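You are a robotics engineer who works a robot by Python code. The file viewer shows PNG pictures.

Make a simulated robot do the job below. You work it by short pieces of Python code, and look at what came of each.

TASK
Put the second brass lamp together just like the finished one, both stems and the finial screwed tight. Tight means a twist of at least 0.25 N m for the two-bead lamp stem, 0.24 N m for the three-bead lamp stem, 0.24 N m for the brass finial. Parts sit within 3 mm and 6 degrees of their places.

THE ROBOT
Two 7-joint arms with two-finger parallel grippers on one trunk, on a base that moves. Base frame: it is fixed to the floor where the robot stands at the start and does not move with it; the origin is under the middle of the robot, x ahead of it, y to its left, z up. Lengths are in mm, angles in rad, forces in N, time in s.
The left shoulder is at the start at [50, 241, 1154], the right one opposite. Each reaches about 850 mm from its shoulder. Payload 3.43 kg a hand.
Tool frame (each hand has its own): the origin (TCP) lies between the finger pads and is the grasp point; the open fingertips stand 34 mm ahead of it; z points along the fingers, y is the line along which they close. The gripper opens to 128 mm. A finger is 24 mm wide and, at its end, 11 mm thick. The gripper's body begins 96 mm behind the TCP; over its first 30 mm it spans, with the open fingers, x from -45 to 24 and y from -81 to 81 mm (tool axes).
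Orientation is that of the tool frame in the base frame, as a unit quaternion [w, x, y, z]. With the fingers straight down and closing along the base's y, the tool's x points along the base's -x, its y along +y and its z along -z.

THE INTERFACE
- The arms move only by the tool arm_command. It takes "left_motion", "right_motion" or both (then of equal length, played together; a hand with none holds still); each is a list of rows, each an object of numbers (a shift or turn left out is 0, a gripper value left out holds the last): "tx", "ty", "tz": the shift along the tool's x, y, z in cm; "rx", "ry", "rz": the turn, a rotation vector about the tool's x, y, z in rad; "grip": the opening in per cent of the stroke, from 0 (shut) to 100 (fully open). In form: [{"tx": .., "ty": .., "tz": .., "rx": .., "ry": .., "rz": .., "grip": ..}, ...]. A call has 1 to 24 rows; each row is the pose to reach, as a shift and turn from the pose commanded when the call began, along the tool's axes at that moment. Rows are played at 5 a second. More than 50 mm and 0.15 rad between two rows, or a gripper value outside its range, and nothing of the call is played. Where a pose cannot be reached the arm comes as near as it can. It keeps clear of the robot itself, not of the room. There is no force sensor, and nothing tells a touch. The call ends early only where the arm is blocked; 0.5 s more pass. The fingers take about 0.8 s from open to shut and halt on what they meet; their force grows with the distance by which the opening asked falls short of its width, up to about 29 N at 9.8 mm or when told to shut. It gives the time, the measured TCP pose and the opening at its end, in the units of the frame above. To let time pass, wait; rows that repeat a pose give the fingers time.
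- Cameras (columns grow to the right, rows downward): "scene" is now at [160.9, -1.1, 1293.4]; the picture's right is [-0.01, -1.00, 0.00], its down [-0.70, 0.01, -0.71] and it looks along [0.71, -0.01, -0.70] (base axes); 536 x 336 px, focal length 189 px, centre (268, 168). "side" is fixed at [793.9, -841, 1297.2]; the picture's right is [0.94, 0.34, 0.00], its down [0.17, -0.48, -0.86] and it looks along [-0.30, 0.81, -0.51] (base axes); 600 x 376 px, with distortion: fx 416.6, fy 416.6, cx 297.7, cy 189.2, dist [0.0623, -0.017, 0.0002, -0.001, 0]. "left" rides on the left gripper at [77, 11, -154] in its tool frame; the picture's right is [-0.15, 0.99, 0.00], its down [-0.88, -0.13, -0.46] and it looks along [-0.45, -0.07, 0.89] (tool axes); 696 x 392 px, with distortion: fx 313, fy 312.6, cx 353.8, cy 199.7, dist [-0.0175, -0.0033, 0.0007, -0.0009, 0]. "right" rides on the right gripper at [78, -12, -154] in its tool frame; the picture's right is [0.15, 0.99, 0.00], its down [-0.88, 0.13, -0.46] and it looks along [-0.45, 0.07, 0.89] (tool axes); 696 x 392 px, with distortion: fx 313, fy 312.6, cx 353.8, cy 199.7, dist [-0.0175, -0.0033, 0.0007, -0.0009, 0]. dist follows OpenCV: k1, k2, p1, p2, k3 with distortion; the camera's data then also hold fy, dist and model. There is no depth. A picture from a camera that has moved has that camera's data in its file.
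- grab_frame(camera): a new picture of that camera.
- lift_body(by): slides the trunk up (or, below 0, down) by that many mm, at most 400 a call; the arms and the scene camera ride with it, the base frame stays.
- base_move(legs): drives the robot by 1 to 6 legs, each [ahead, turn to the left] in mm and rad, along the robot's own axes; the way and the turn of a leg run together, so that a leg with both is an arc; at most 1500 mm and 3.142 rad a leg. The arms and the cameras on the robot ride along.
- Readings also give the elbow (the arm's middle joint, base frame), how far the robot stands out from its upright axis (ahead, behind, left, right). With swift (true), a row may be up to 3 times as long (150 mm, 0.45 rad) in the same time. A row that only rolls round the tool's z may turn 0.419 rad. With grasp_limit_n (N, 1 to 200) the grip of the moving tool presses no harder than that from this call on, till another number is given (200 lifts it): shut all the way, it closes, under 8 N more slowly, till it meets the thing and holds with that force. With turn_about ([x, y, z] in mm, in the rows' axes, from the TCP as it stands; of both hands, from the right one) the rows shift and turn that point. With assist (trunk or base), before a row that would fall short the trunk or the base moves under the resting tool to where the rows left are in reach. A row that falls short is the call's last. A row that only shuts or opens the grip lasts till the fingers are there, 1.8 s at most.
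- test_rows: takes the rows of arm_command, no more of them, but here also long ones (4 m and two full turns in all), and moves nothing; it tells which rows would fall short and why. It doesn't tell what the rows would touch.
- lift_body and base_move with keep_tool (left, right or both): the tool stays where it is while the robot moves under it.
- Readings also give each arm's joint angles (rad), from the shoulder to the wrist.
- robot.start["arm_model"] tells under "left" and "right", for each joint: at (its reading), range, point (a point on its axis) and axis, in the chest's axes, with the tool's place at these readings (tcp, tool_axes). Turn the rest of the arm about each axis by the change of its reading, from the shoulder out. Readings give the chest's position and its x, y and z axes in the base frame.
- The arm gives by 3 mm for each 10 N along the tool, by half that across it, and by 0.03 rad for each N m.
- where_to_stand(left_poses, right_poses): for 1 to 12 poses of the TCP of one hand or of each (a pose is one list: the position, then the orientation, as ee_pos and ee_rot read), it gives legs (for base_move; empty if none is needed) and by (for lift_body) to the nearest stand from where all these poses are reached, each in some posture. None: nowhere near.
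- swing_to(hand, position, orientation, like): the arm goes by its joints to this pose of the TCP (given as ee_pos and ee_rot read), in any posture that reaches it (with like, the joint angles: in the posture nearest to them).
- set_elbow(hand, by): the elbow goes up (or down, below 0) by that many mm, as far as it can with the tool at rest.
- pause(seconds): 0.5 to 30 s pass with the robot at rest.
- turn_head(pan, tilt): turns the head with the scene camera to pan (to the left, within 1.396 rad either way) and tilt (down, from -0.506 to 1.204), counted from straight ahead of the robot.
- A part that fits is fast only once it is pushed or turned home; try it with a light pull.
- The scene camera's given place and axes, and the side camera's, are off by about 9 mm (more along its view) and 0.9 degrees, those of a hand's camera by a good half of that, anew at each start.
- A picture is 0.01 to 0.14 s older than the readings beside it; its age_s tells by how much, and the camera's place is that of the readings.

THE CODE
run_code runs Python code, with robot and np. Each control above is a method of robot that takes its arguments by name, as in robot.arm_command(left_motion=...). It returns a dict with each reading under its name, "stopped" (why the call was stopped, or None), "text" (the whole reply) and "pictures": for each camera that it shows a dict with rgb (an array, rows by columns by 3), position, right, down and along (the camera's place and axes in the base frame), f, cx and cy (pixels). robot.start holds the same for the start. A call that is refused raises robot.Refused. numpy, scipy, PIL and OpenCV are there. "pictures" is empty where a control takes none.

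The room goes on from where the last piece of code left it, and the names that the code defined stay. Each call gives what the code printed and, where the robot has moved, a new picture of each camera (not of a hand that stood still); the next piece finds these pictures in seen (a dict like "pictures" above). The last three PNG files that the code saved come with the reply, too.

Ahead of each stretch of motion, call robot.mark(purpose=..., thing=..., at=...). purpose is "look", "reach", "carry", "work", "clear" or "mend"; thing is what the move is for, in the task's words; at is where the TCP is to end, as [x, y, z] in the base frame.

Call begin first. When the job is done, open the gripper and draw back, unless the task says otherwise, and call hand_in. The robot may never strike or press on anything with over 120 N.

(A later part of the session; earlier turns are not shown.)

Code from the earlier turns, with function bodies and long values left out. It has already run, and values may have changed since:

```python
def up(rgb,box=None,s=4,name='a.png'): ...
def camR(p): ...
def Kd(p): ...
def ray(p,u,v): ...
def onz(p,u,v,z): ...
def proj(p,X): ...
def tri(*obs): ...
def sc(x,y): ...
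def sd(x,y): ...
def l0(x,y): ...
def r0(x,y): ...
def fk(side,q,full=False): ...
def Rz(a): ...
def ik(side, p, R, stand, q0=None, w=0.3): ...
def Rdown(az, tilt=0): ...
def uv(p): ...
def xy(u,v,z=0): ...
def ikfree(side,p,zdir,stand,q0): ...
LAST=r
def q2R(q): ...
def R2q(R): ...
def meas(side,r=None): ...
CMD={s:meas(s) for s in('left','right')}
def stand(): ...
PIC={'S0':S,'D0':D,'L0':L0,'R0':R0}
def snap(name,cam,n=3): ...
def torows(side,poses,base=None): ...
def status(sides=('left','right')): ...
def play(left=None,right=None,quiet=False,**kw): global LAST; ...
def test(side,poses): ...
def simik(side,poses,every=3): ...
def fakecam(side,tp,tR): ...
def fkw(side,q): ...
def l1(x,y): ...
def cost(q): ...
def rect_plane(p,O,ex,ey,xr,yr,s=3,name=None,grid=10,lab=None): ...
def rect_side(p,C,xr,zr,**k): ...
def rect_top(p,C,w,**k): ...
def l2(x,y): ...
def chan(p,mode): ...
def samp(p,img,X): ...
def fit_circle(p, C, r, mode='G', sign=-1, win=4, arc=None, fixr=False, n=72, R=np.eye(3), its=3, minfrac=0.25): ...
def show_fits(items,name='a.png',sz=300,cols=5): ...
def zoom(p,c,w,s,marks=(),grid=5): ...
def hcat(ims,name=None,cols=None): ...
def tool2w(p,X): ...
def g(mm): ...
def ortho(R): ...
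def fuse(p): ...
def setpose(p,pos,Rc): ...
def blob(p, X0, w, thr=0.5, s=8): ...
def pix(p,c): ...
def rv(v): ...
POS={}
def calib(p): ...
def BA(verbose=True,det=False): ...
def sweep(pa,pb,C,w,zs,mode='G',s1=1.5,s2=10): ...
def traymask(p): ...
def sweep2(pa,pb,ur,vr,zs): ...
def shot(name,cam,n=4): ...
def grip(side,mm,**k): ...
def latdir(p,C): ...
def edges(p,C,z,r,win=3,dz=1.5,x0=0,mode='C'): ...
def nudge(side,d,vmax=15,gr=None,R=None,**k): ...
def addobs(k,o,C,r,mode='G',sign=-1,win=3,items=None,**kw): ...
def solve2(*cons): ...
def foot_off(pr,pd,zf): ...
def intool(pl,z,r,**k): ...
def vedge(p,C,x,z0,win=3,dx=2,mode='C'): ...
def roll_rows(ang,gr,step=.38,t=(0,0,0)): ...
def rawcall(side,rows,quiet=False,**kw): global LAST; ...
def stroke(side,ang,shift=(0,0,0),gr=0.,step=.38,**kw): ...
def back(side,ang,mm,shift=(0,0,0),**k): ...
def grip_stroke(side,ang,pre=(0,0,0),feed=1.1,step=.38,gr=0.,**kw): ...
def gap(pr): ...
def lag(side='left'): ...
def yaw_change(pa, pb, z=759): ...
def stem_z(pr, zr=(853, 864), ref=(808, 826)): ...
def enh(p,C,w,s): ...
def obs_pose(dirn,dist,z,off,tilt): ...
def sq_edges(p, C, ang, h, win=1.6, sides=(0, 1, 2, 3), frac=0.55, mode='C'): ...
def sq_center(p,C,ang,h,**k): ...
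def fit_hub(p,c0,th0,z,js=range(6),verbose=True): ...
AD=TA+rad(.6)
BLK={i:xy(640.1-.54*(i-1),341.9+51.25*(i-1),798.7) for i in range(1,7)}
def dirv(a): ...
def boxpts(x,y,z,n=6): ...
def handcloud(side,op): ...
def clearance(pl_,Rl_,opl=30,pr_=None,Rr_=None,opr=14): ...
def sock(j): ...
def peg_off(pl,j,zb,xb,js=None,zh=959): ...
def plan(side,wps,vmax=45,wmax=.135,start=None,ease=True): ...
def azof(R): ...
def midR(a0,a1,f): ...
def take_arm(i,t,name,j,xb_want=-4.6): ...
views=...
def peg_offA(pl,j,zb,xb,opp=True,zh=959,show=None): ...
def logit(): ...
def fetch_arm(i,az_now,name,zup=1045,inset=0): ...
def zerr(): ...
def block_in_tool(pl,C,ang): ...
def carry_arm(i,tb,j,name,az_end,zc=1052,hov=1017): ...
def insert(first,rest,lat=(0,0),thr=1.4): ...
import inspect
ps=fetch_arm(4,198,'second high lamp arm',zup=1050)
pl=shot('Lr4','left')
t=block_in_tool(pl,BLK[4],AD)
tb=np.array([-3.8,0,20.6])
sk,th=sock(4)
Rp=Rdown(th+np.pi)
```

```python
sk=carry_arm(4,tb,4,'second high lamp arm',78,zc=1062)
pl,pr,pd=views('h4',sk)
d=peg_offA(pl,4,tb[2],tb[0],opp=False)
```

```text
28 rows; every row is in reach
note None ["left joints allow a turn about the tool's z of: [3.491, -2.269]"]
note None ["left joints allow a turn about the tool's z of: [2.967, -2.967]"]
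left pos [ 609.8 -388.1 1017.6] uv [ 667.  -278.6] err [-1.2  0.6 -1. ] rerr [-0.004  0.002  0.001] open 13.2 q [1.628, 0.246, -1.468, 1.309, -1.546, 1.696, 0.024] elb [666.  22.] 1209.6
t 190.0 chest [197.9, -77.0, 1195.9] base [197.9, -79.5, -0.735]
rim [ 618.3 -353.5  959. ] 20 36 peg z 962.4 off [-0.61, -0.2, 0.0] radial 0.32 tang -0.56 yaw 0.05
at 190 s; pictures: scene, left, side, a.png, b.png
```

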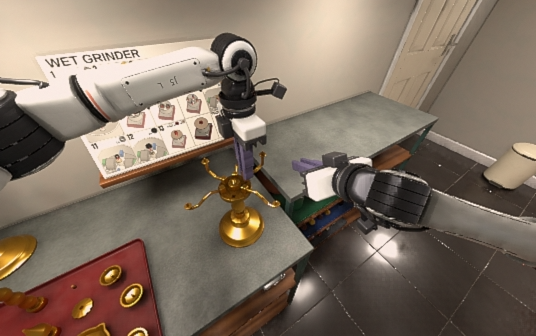

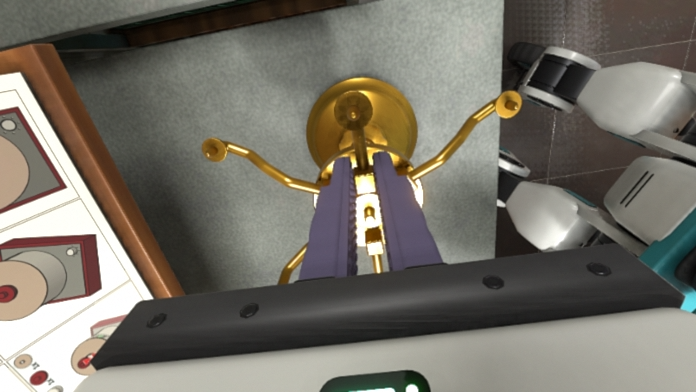

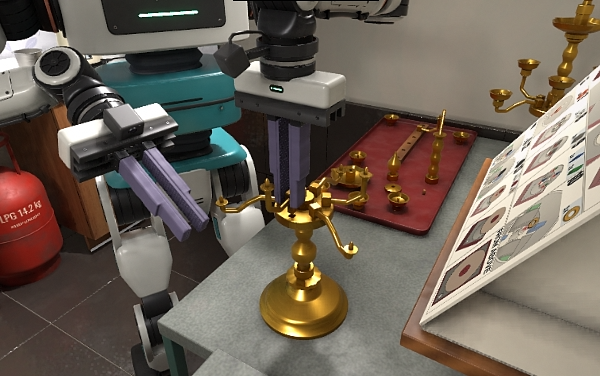

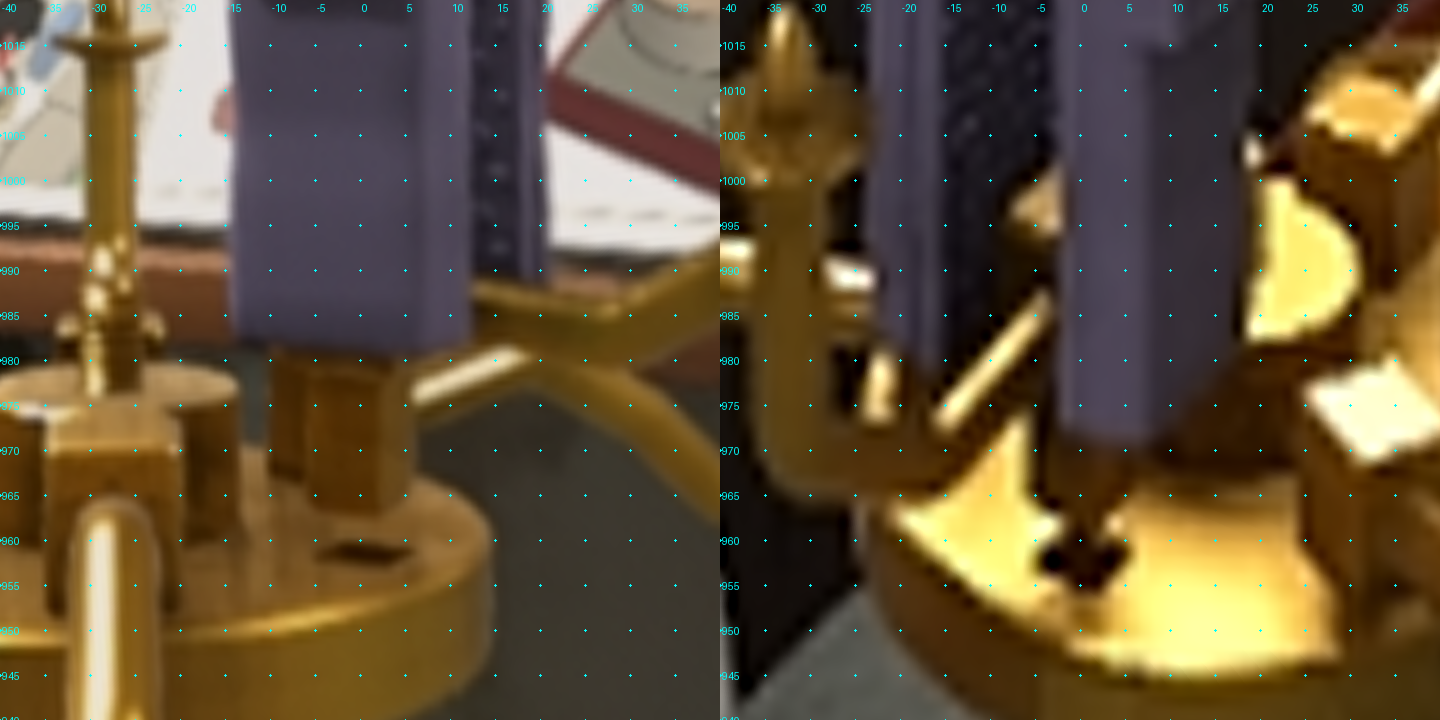

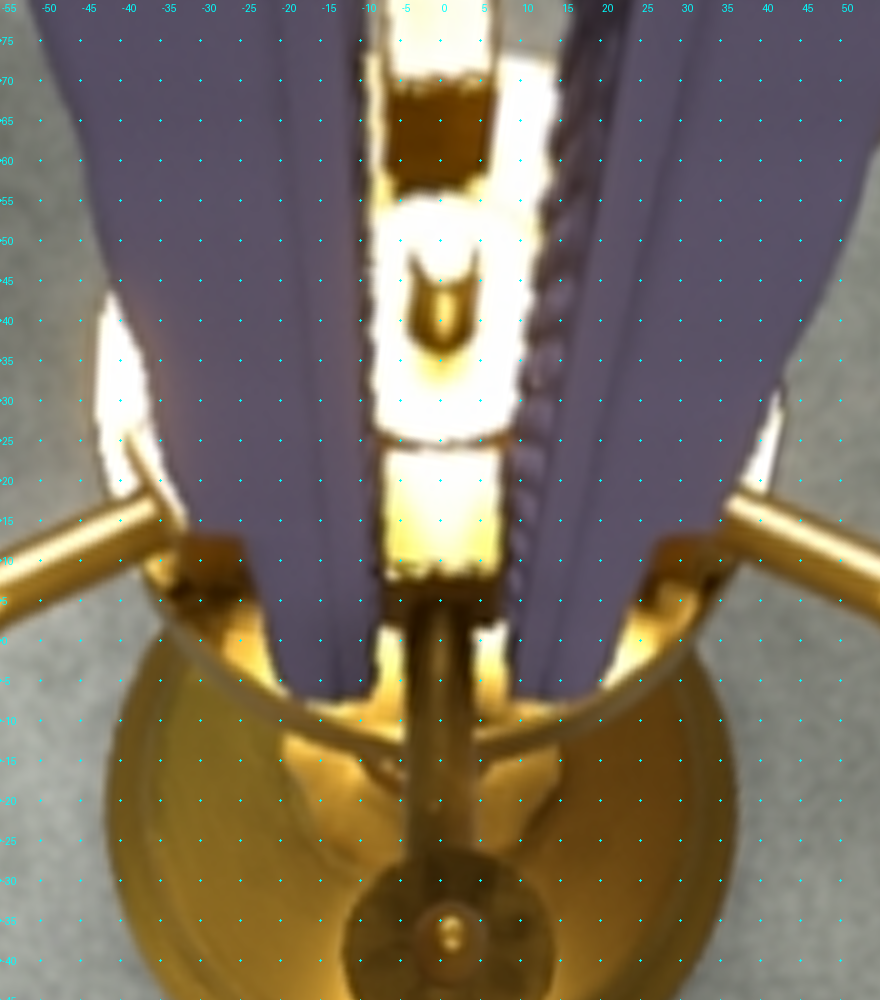

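```python
ok=insert(8.5,15,lat=(0.4,0.12))
pl,pr,pd=views('h4b',sk)
```

```text
note None ["left joints allow a turn about the tool's z of: [2.967, -2.967]"]
left pos [ 610.6 -387.5 1010. ] uv [ 667.6 -277.9] err [-0.8  1.1 -0.1] rerr [-0.006  0.001  0.004] open 13.2 q [1.618, 0.253, -1.473, 1.319, -1.553, 1.682, 0.028] elb [666.  22.] 1212.9
t 191.3 chest [197.8, -77.0, 1196.0] base [198.0, -79.5, -0.735]
note None ["left joints allow a turn about the tool's z of: [2.967, -2.967]"]
left pos [ 610.5 -387.7  996.4] uv [ 667.6 -278.1] err [-0.9  0.9  1.3] rerr [0.001 0.006 0.002] open 13.2 q [1.593, 0.25, -1.485, 1.311, -1.567, 1.663, 0.021] elb [668.  21.] 1206.8
t 192.7 chest [197.5, -76.6, 1196.0] base [197.9, -79.4, -0.735]
at 193 s; pictures: scene, left, side, a.png, b.png
```

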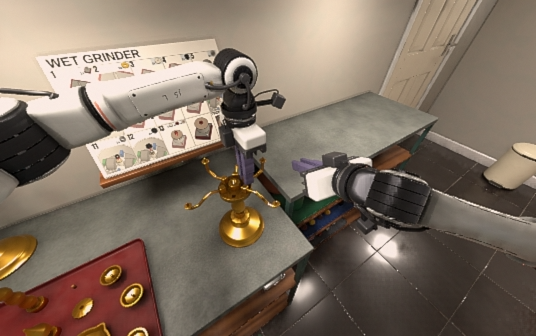

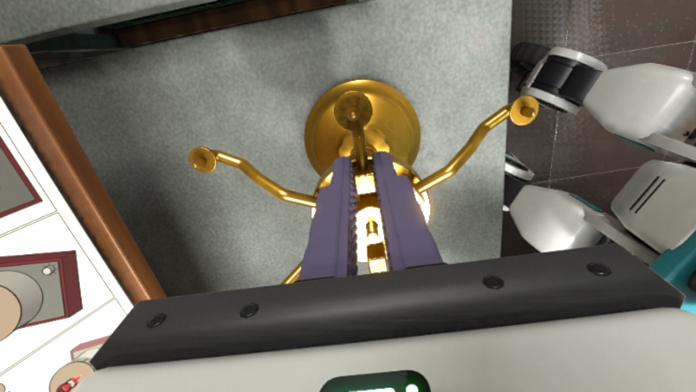

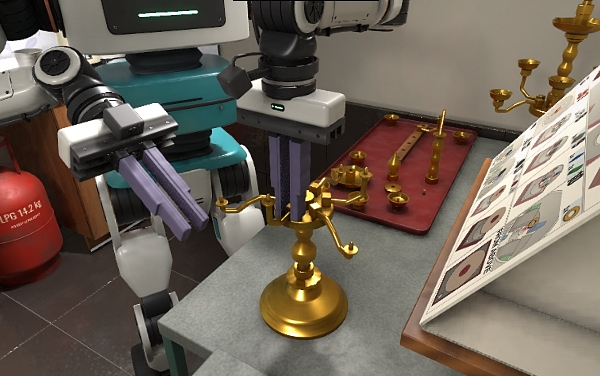

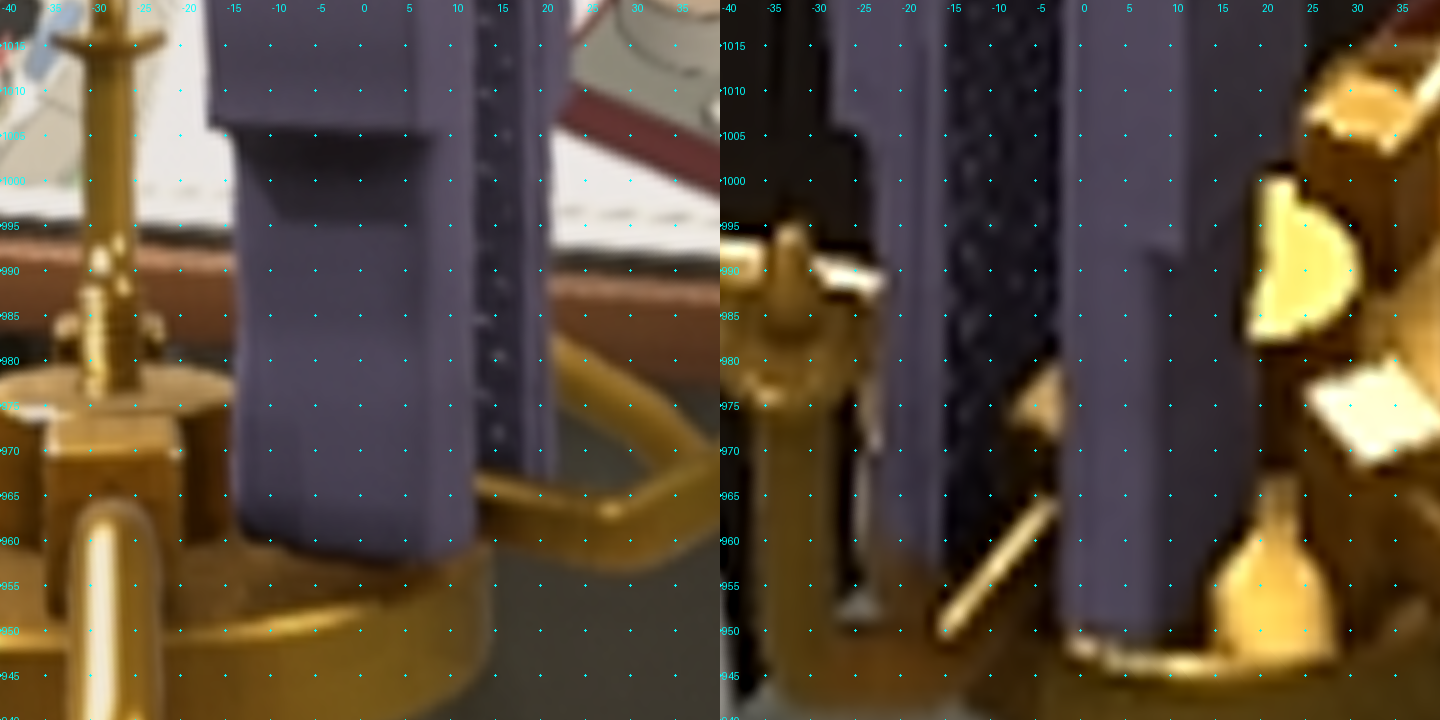

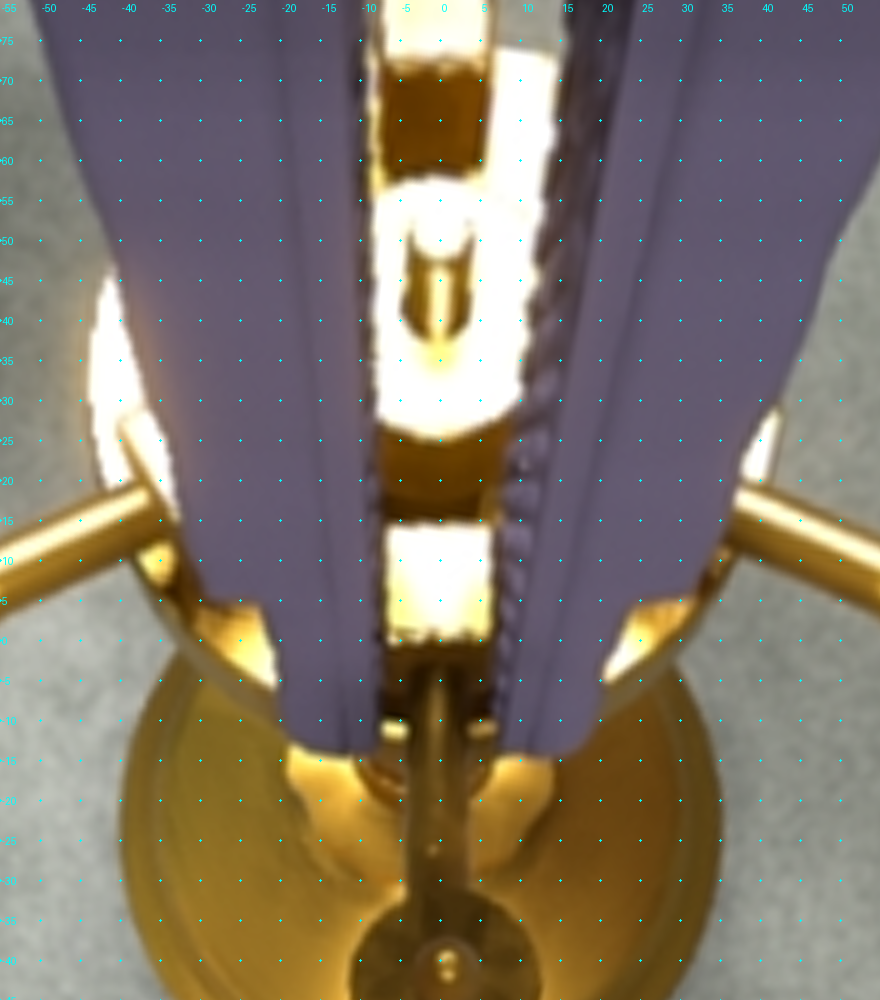

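```python
ps=fetch_arm(5,78,'third high lamp arm',zup=1055)
play(left=ps)
pl=shot('Lr5','left');t=block_in_tool(pl,BLK[5],AD)
```

```text
note None ["left joints allow a turn about the tool's z of: [2.967, -2.967]"]
27 rows; every row is in reach
note None ["left joints allow a turn about the tool's z of: [3.316, -2.443]"]
note None ["left joints allow a turn about the tool's z of: [2.618, -3.316]"]
left pos [725.1 430.  818. ] uv [641.3 547.1] err [-1.1  0.4 -0.6] rerr [-0.002  0.     0.   ] open 23.0 q [1.745, 2.203, -2.053, 1.302, -1.58, 1.218, -0.3] elb [378. 444.] 1156.5
t 200.1 chest [197.6, -76.1, 1195.7] base [197.9, -79.5, -0.735]
block [638.8 547.5] 5.94 6.83 in tool [-2.5 -1.4 19.7] tcp [724.9 429.  817.1]
at 200 s; pictures: scene, left, side
```

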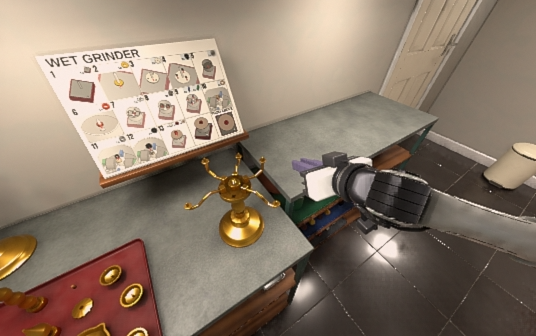

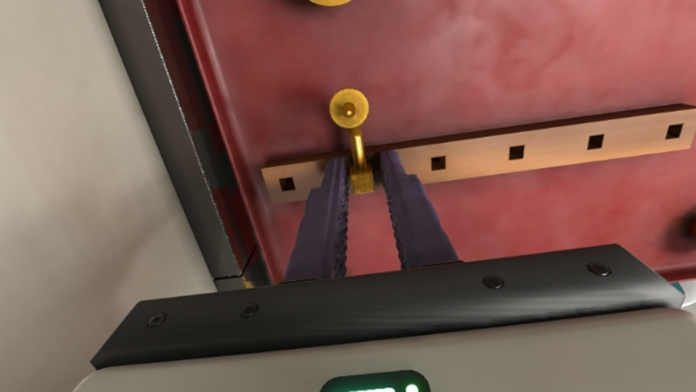

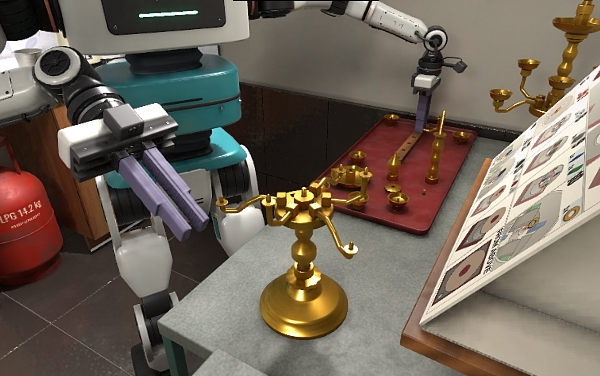

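```python
tb=take_arm(5,t,'',2)
print(CMD['left'][0],LAST['left_ee_pos'])
```

```text
note None ["left joints allow a turn about the tool's z of: [2.618, -3.316]"]
block [639.9 547.9] 6.15 6.85 in tool [-3.7 -0.  18.9] tcp [727.4 430.4 816.2]
opening 13.2
[727.5 430.4 818.6] [727.0, 431.5, 816.1]
at 201 s; pictures: scene, left, side
```

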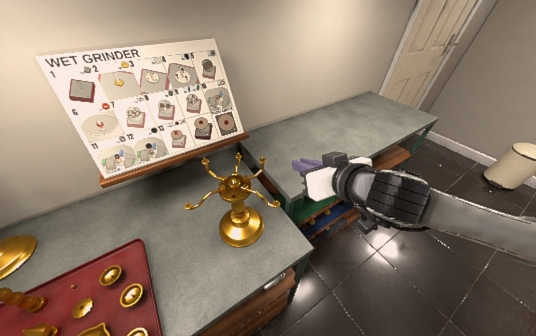

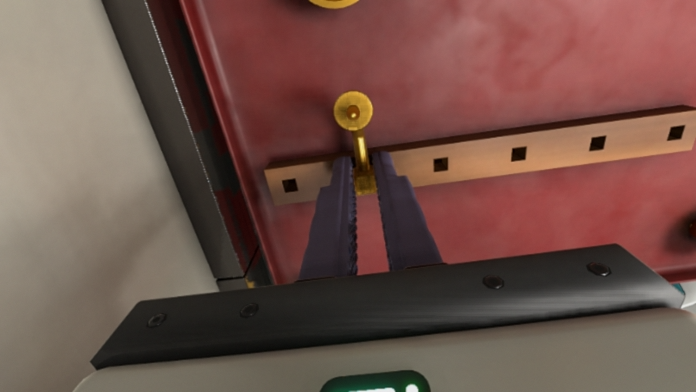

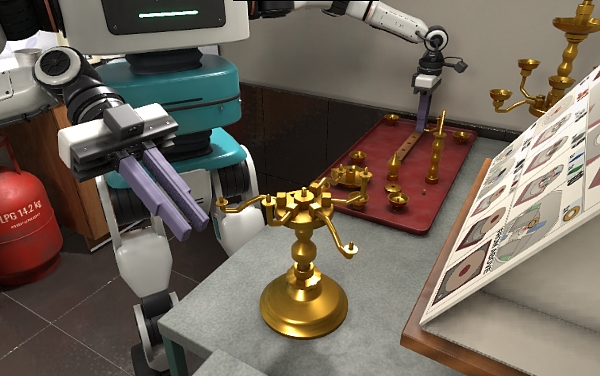

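```python
sk=carry_arm(5,tb,2,'third high lamp arm',-42,zc=1052)
pl,pr,pd=views('h2',sk)
d=peg_offA(pl,2,tb[2],tb[0],opp=False)
```

```text
39 rows; left hand would fall short: row 16, 17, 18, 19, 20 (row 16: joint 3, 7 at its end (1 is at the shoulder); short by 13.0 mm and 1.396 rad; another posture of the arm reaches the last pose; with assist the robot looks for a place from which the rows are in reach)
note None ["left joints allow a turn about the tool's z of: [2.443, -3.316]"]
note None ["left joints allow a turn about the tool's z of: [1.047, -4.887]"]
left pos [ 590.  -328.7 1015.5] uv [ 637.3 -223.5] err [-1.9  1.1 -1.3] rerr [-0.003  0.003  0.003] open 13.1 q [1.583, 0.419, -1.417, 1.639, -1.548, 1.723, -1.915] elb [683.  74.] 1205.6
t 209.6 chest [197.6, -76.7, 1198.9] base [197.9, -79.5, -0.735]
rim [ 617.2 -351.7  959. ] 20 36 peg z 962.5 off [0.48, -1.07, 0.0] radial -1.07 tang 0.47 yaw 0.14
at 210 s; pictures: scene, left, side, a.png, b.png
```

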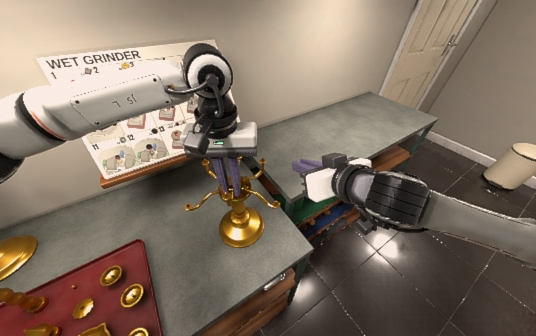

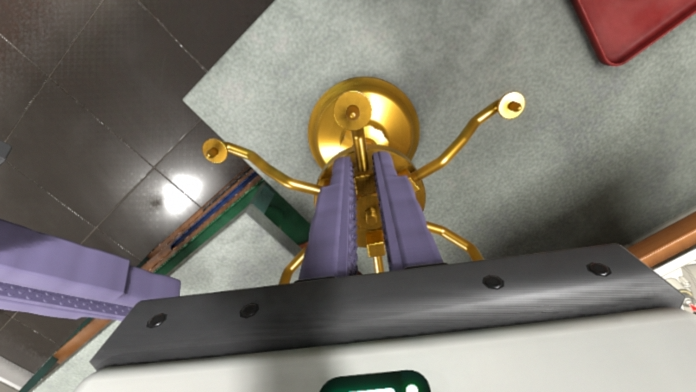

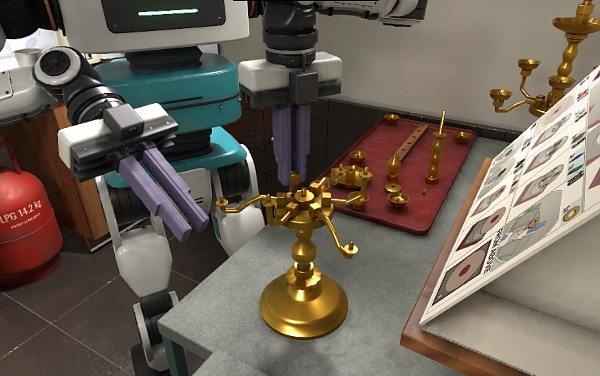

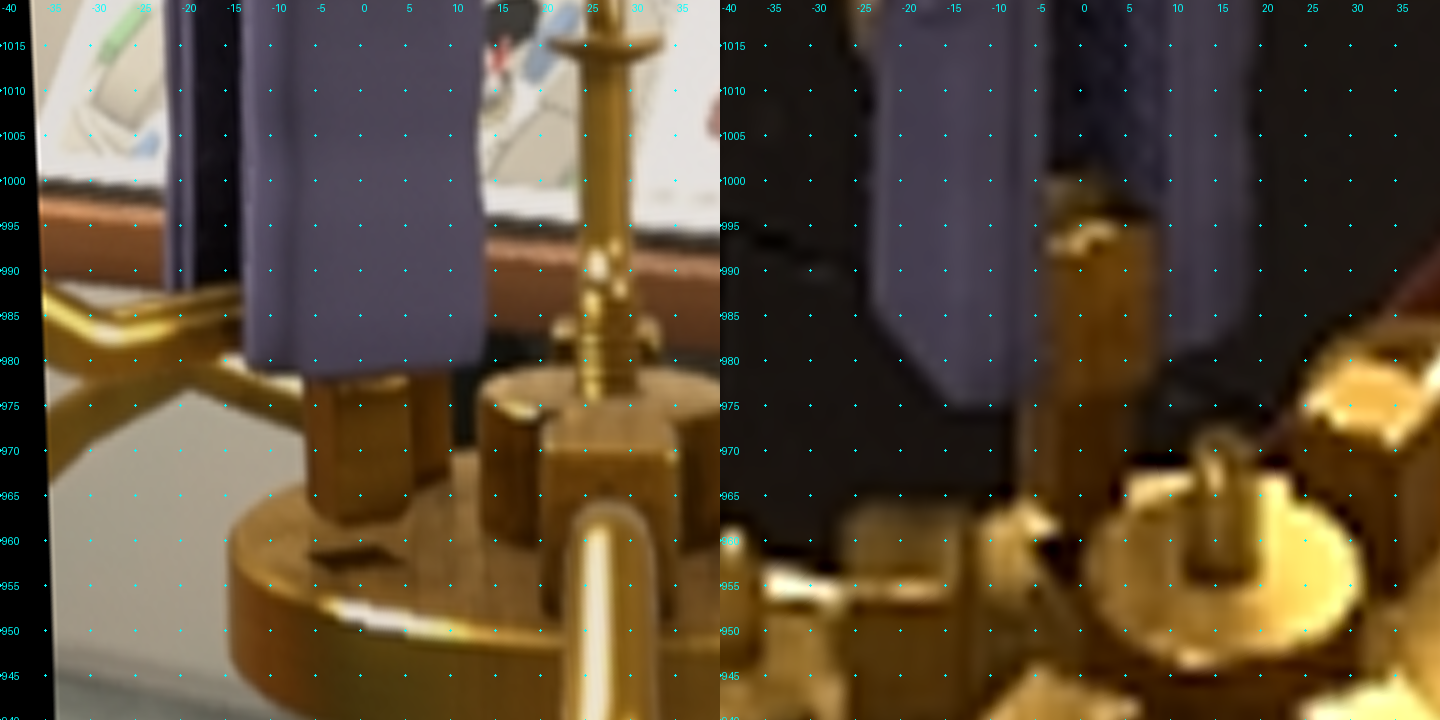

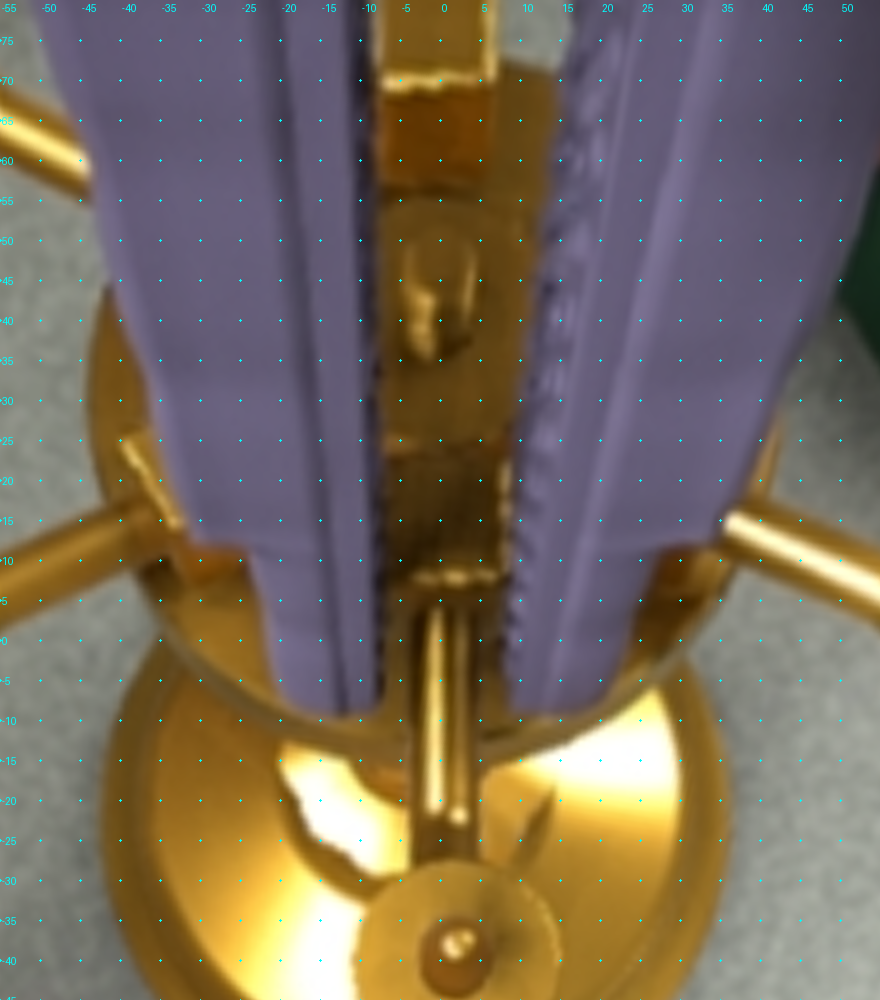

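```python
ok=insert(8.5,15,lat=(-0.3,0.6))
pl,pr,pd=views('h2b',sk)
```

```text
note None ["left joints allow a turn about the tool's z of: [1.047, -4.887]"]
left pos [ 590.5 -329.3 1007.1] uv [ 637.9 -224. ] err [-1.1 -0.1 -1.2] rerr [-0.003  0.003  0.003] open 13.1 q [1.567, 0.424, -1.426, 1.644, -1.562, 1.709, -1.915] elb [683.  72.] 1201.0
t 210.9 chest [197.6, -76.7, 1198.9] base [197.9, -79.5, -0.735]
note None ["left joints allow a turn about the tool's z of: [1.047, -4.887]"]
left pos [ 590.7 -329.2  995.2] uv [ 638.1 -223.9] err [-0.9  0.   1.9] rerr [-0.009 -0.001  0.005] open 13.1 q [1.55, 0.428, -1.438, 1.653, -1.585, 1.689, -1.909] elb [682.  72.] 1193.2
t 212.3 chest [197.5, -76.6, 1199.0] base [198.0, -79.5, -0.735]
at 212 s; pictures: scene, left, side, a.png, b.png
```

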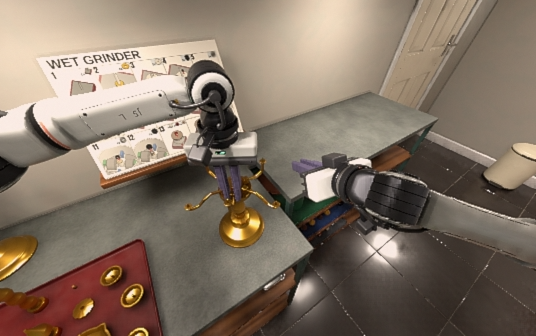

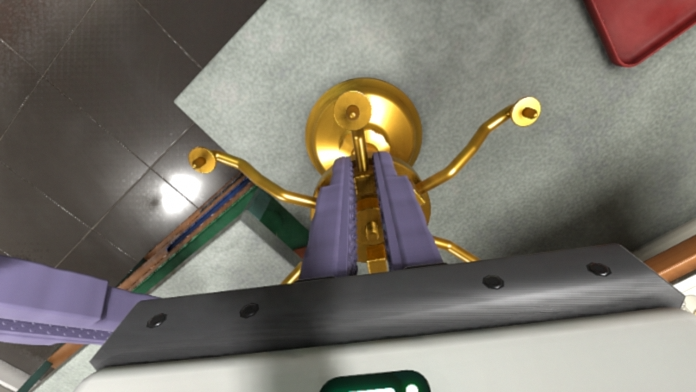

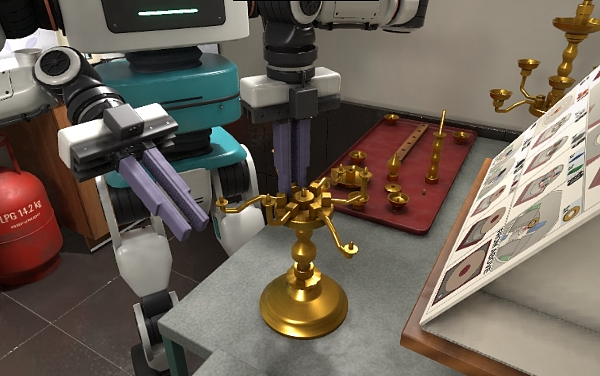

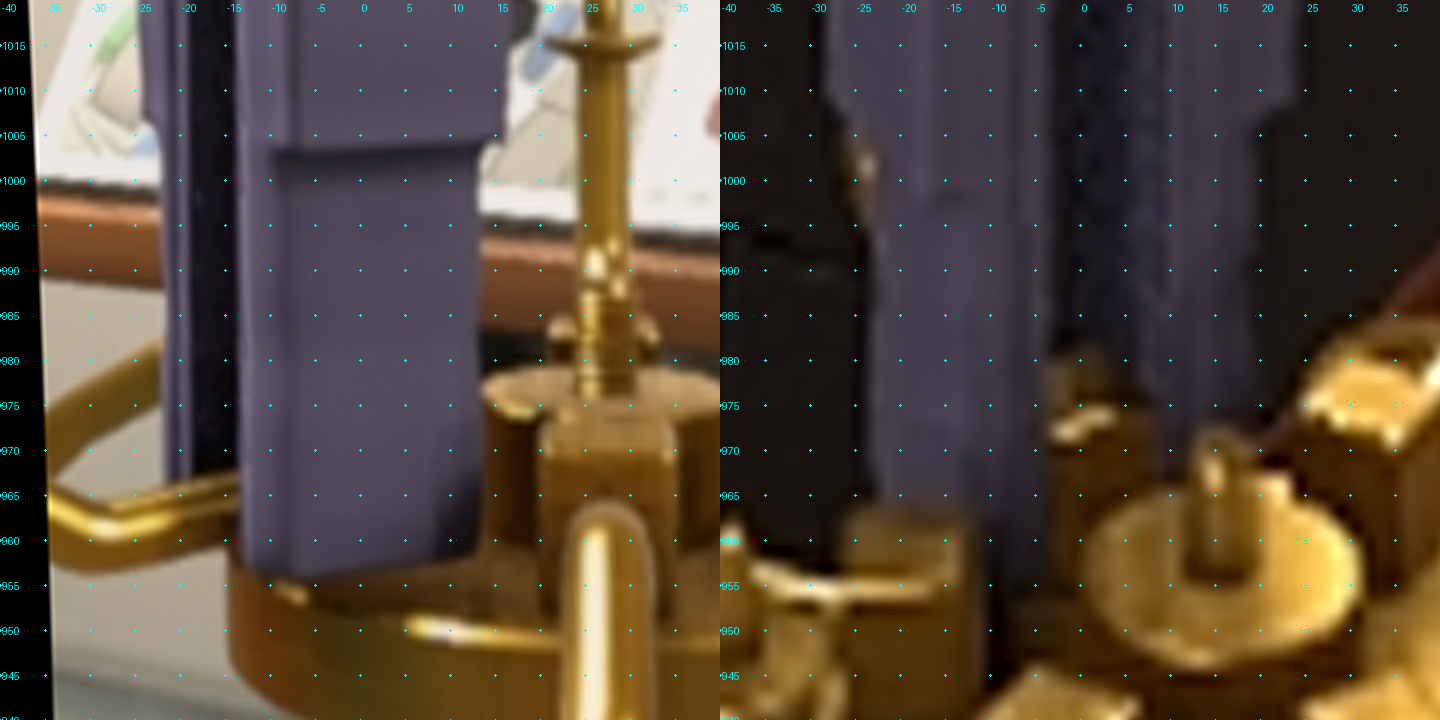

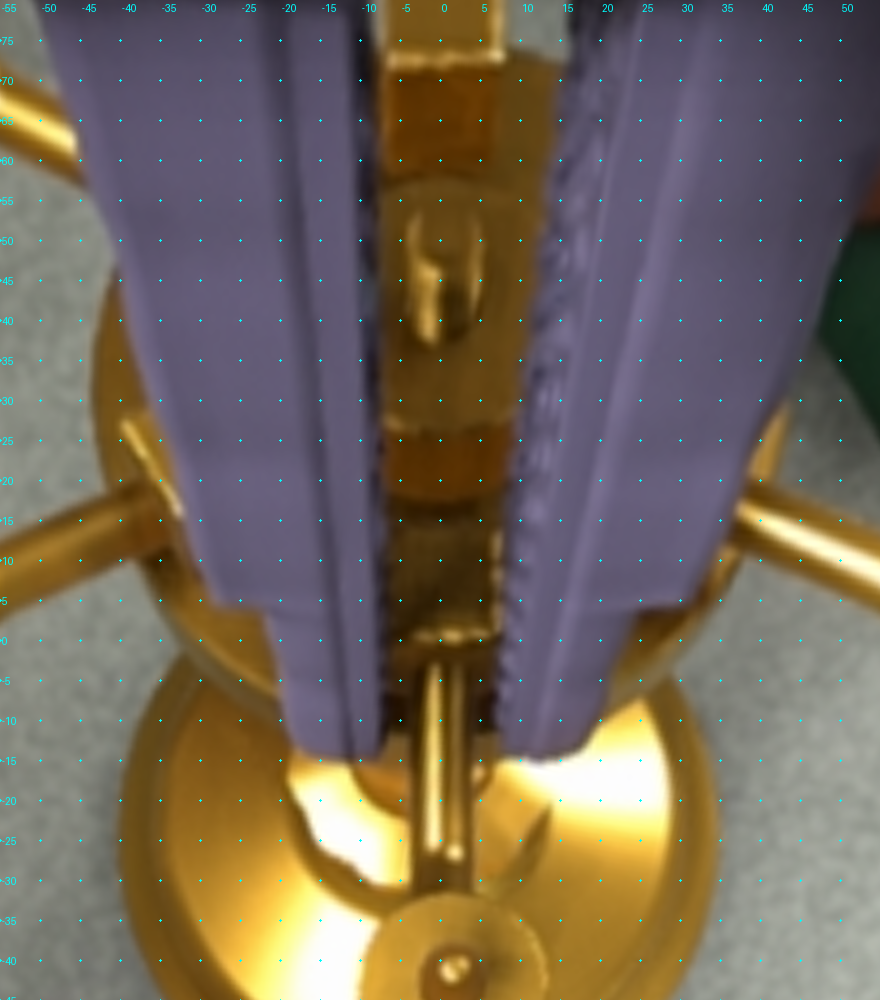

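```python
print({k:(v.get('cam'),uv(v['position']).round().tolist(),round(v['position'][2])) for k,v in PIC.items()})
print({k:(np.round(v,1).tolist(),uv(np.array(v)).round(1).tolist()) for k,v in POS.items()})
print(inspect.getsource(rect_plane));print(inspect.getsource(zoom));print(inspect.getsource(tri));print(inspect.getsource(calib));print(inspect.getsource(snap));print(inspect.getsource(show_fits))
```

```text
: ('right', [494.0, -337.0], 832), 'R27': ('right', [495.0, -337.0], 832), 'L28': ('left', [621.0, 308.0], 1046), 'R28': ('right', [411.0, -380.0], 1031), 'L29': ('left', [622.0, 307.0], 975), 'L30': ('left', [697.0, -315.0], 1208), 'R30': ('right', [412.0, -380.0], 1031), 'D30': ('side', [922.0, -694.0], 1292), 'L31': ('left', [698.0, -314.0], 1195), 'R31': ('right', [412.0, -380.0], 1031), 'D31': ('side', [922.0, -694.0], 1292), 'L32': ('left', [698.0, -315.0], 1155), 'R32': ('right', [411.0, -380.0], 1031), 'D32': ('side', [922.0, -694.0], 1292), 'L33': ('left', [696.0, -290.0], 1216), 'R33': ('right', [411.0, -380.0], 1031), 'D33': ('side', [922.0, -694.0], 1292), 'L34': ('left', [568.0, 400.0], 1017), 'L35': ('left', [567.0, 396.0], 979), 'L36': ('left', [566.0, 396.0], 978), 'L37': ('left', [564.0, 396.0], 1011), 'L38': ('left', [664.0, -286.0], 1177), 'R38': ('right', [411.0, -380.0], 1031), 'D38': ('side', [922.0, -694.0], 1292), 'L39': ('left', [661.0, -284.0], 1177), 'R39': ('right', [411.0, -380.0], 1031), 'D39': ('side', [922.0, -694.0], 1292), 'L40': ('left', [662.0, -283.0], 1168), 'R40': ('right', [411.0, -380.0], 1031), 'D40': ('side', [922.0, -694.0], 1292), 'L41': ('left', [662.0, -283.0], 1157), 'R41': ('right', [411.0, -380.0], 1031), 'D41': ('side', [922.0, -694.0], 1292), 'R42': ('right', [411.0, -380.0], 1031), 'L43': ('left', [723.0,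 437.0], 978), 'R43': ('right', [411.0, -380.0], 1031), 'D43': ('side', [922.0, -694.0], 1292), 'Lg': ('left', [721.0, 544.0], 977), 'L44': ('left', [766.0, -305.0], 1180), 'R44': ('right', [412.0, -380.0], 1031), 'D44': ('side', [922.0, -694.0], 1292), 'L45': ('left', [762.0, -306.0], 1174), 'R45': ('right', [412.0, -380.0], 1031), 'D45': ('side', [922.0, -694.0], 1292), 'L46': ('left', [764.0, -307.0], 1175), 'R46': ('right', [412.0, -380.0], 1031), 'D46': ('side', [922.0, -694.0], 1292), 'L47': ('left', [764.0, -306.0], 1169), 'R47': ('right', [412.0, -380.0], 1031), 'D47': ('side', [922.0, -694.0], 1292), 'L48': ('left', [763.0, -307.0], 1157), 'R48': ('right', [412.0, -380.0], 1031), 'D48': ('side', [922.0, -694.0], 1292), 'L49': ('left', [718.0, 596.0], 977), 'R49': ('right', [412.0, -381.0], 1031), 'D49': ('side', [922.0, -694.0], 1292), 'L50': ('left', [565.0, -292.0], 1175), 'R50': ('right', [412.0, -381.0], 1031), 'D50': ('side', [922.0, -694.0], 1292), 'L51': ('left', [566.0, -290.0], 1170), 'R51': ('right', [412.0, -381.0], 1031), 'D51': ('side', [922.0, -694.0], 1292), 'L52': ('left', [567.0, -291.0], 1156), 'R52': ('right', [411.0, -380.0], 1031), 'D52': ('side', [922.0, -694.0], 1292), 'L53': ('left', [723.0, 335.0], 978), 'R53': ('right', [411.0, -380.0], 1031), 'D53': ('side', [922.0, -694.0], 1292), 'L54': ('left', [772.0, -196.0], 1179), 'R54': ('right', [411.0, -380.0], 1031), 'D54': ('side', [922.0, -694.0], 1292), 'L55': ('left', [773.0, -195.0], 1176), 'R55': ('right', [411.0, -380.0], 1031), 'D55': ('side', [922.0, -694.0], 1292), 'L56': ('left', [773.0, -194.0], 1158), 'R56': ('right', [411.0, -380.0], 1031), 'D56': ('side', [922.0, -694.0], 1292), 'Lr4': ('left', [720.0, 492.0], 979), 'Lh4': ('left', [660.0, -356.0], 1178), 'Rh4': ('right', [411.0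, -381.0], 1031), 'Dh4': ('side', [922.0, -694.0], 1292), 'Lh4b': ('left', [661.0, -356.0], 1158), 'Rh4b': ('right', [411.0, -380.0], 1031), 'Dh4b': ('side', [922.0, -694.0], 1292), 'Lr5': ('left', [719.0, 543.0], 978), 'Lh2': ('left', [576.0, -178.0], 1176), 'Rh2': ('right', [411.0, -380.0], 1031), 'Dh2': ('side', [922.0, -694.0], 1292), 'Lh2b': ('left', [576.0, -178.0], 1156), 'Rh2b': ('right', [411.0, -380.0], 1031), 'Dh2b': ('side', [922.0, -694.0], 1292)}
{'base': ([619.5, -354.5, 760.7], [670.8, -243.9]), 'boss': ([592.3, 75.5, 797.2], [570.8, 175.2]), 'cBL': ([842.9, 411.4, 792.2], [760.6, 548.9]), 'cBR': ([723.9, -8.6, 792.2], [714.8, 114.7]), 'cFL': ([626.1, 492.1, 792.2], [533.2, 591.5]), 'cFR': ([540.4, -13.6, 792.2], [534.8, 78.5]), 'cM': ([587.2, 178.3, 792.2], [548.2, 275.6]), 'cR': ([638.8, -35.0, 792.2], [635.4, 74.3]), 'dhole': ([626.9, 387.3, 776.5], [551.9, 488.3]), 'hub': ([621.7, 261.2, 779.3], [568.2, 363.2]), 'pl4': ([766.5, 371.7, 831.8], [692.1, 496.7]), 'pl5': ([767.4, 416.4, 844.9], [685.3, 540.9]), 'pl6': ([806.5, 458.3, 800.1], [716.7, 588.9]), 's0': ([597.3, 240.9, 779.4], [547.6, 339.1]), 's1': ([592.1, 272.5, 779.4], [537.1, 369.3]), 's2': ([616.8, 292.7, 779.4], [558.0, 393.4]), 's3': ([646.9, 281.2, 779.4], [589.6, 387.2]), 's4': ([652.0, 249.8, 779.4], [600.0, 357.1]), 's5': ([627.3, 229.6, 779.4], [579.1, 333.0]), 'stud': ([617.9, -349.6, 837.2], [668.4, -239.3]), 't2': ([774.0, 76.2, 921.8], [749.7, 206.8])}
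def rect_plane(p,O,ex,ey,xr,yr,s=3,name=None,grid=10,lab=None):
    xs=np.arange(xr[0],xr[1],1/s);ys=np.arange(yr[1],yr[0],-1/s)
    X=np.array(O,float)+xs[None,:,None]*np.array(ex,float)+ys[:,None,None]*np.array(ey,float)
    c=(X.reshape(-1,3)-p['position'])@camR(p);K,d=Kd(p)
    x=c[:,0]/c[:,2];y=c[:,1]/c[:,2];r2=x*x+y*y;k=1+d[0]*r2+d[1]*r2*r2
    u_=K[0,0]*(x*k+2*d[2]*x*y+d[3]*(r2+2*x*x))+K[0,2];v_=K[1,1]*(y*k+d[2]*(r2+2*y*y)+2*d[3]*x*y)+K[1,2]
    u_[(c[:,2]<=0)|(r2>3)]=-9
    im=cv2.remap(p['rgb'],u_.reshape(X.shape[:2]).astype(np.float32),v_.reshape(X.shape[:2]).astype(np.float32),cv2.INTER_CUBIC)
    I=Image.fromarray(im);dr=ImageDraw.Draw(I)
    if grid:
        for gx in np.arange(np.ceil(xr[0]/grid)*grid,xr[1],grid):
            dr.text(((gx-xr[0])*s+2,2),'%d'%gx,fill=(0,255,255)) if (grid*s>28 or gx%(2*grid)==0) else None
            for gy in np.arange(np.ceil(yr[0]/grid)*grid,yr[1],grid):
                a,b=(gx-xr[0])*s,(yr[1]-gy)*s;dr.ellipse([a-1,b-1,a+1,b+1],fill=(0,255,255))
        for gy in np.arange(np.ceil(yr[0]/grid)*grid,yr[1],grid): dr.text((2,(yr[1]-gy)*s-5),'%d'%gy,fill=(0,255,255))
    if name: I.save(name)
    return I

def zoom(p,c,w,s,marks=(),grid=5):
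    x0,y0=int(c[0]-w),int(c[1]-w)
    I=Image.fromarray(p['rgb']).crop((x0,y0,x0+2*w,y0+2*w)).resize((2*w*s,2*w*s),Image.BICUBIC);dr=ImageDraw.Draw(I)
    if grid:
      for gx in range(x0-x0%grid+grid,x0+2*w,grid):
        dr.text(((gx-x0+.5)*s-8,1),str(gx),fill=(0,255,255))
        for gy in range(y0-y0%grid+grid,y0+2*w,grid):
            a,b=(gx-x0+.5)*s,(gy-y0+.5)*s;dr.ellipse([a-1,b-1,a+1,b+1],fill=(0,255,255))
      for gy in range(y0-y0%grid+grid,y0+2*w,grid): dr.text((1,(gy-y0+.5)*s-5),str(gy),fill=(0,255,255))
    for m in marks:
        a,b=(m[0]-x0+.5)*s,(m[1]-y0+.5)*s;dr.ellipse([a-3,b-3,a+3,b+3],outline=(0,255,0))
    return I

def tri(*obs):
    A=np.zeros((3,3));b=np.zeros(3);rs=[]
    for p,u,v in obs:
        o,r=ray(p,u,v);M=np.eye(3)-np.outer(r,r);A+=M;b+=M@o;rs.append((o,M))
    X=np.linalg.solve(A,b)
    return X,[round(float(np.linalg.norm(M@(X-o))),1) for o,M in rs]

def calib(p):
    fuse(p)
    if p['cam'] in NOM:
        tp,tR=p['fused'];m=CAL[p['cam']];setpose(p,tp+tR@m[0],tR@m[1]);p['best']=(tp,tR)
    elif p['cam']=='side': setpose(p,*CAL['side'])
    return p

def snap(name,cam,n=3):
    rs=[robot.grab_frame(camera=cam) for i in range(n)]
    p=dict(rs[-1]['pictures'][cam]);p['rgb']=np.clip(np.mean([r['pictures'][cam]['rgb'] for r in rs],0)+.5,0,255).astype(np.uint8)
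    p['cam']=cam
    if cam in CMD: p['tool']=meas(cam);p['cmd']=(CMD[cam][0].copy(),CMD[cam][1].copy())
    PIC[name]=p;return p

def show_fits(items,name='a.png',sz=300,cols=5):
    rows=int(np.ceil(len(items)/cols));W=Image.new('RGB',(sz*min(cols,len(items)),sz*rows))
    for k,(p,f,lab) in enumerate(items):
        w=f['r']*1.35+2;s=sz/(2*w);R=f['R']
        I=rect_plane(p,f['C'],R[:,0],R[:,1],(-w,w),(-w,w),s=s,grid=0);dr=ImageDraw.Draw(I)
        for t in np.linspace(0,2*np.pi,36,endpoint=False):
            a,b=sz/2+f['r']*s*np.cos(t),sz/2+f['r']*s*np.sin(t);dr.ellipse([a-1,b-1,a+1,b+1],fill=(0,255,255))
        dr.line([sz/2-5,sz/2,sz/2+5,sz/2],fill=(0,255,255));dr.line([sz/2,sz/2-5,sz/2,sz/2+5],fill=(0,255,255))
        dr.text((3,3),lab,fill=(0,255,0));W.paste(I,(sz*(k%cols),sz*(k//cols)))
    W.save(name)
at 212 s; pictures: none, as the robot has not moved
```

```python
c=[]
for k,p in PIC.items():
    if 'cam' not in p: continue
    for n in ['cBL','cBR','cFL','cFR','cM','cR']:
        X=np.array(POS[n])-[0,0,12];d=X-p['position']
        if d@camR(p)[:,2]<=0: continue
        px=proj(p,X)[0];H,W=p['rgb'].shape[:2]
        if not(25<px[0]<W-25 and 25<px[1]<(250 if p['cam'] in('left','right') else H-20)): continue
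        dist=np.linalg.norm(d);el=np.degrees(np.arcsin(-d[2]/dist));c.append((round(el),round(dist/Kd(p)[0][0,0],2),k,n))
c=[x for x in c if x[1]<1.5];c.sort();print(c[:40])
```

```text
[(7, np.float64(1.4), 'R15', 'cR'), (7, np.float64(1.4), 'R16', 'cR'), (7, np.float64(1.4), 'R17', 'cR'), (7, np.float64(1.4), 'R18', 'cR'), (7, np.float64(1.4), 'R19', 'cR'), (7, np.float64(1.4), 'R20', 'cR'), (7, np.float64(1.4), 'R21', 'cR'), (7, np.float64(1.4), 'R22', 'cR'), (7, np.float64(1.4), 'R23', 'cR'), (7, np.float64(1.4), 'R24', 'cR'), (7, np.float64(1.4), 'R25', 'cR'), (7, np.float64(1.4), 'R26', 'cR'), (7, np.float64(1.4), 'R27', 'cR'), (9, np.float64(1.49), 'R10', 'cR'), (9, np.float64(1.49), 'R11', 'cR'), (9, np.float64(1.49), 'R12', 'cR'), (9, np.float64(1.49), 'R8', 'cR'), (36, np.float64(1.09), 'Lr4', 'cM'), (38, np.float64(1.47), 'Lb', 'cR'), (44, np.float64(1.08), 'L34', 'cBL'), (44, np.float64(1.23), 'L28', 'cBL'), (45, np.float64(1.12), 'L13', 'cM'), (45, np.float64(1.12), 'L14', 'cM'), (52, np.float64(1.02), 'L4', 'cBL'), (56, np.float64(0.97), 'L4', 'cFL'), (56, np.float64(1.4), 'L12', 'cM'), (58, np.float64(0.74), 'L36', 'cM'), (59, np.float64(0.74), 'L35', 'cM'), (62, np.float64(0.83), 'L37', 'cM'), (62, np.float64(0.86), 'L34', 'cM'), (68, np.float64(0.67), 'L29', 'cM'), (73, np.float64(0.89), 'L28', 'cM'), (85, np.float64(1.35), 'L3', 'cM')]
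at 212 s; pictures: none, as the robot has not moved
```

```python
pa=dict(PIC['R20']);
ims=[rect_side(PIC[k],POS[n],(-35,35),(750,810),s=7,grid=5) for k,n in [('R20','cR'),('R26','cR'),('R11','cR')]]
hcat(ims,'a.png')
ims=[rect_side(PIC[k],POS[n],(-35,35),(745,820),s=7,grid=5) for k,n in [('Lr4','cM'),('L13','cM'),('L36','cM')]]
hcat(ims,'b.png')
pd=PIC['Dh2b'];hcat([zoom(pd,(540,75),60,7,grid=0),zoom(pd,(385,190),50,8,grid=0)],'c.png')
```

```text
at 212 s; pictures: a.png, b.png, c.png
```

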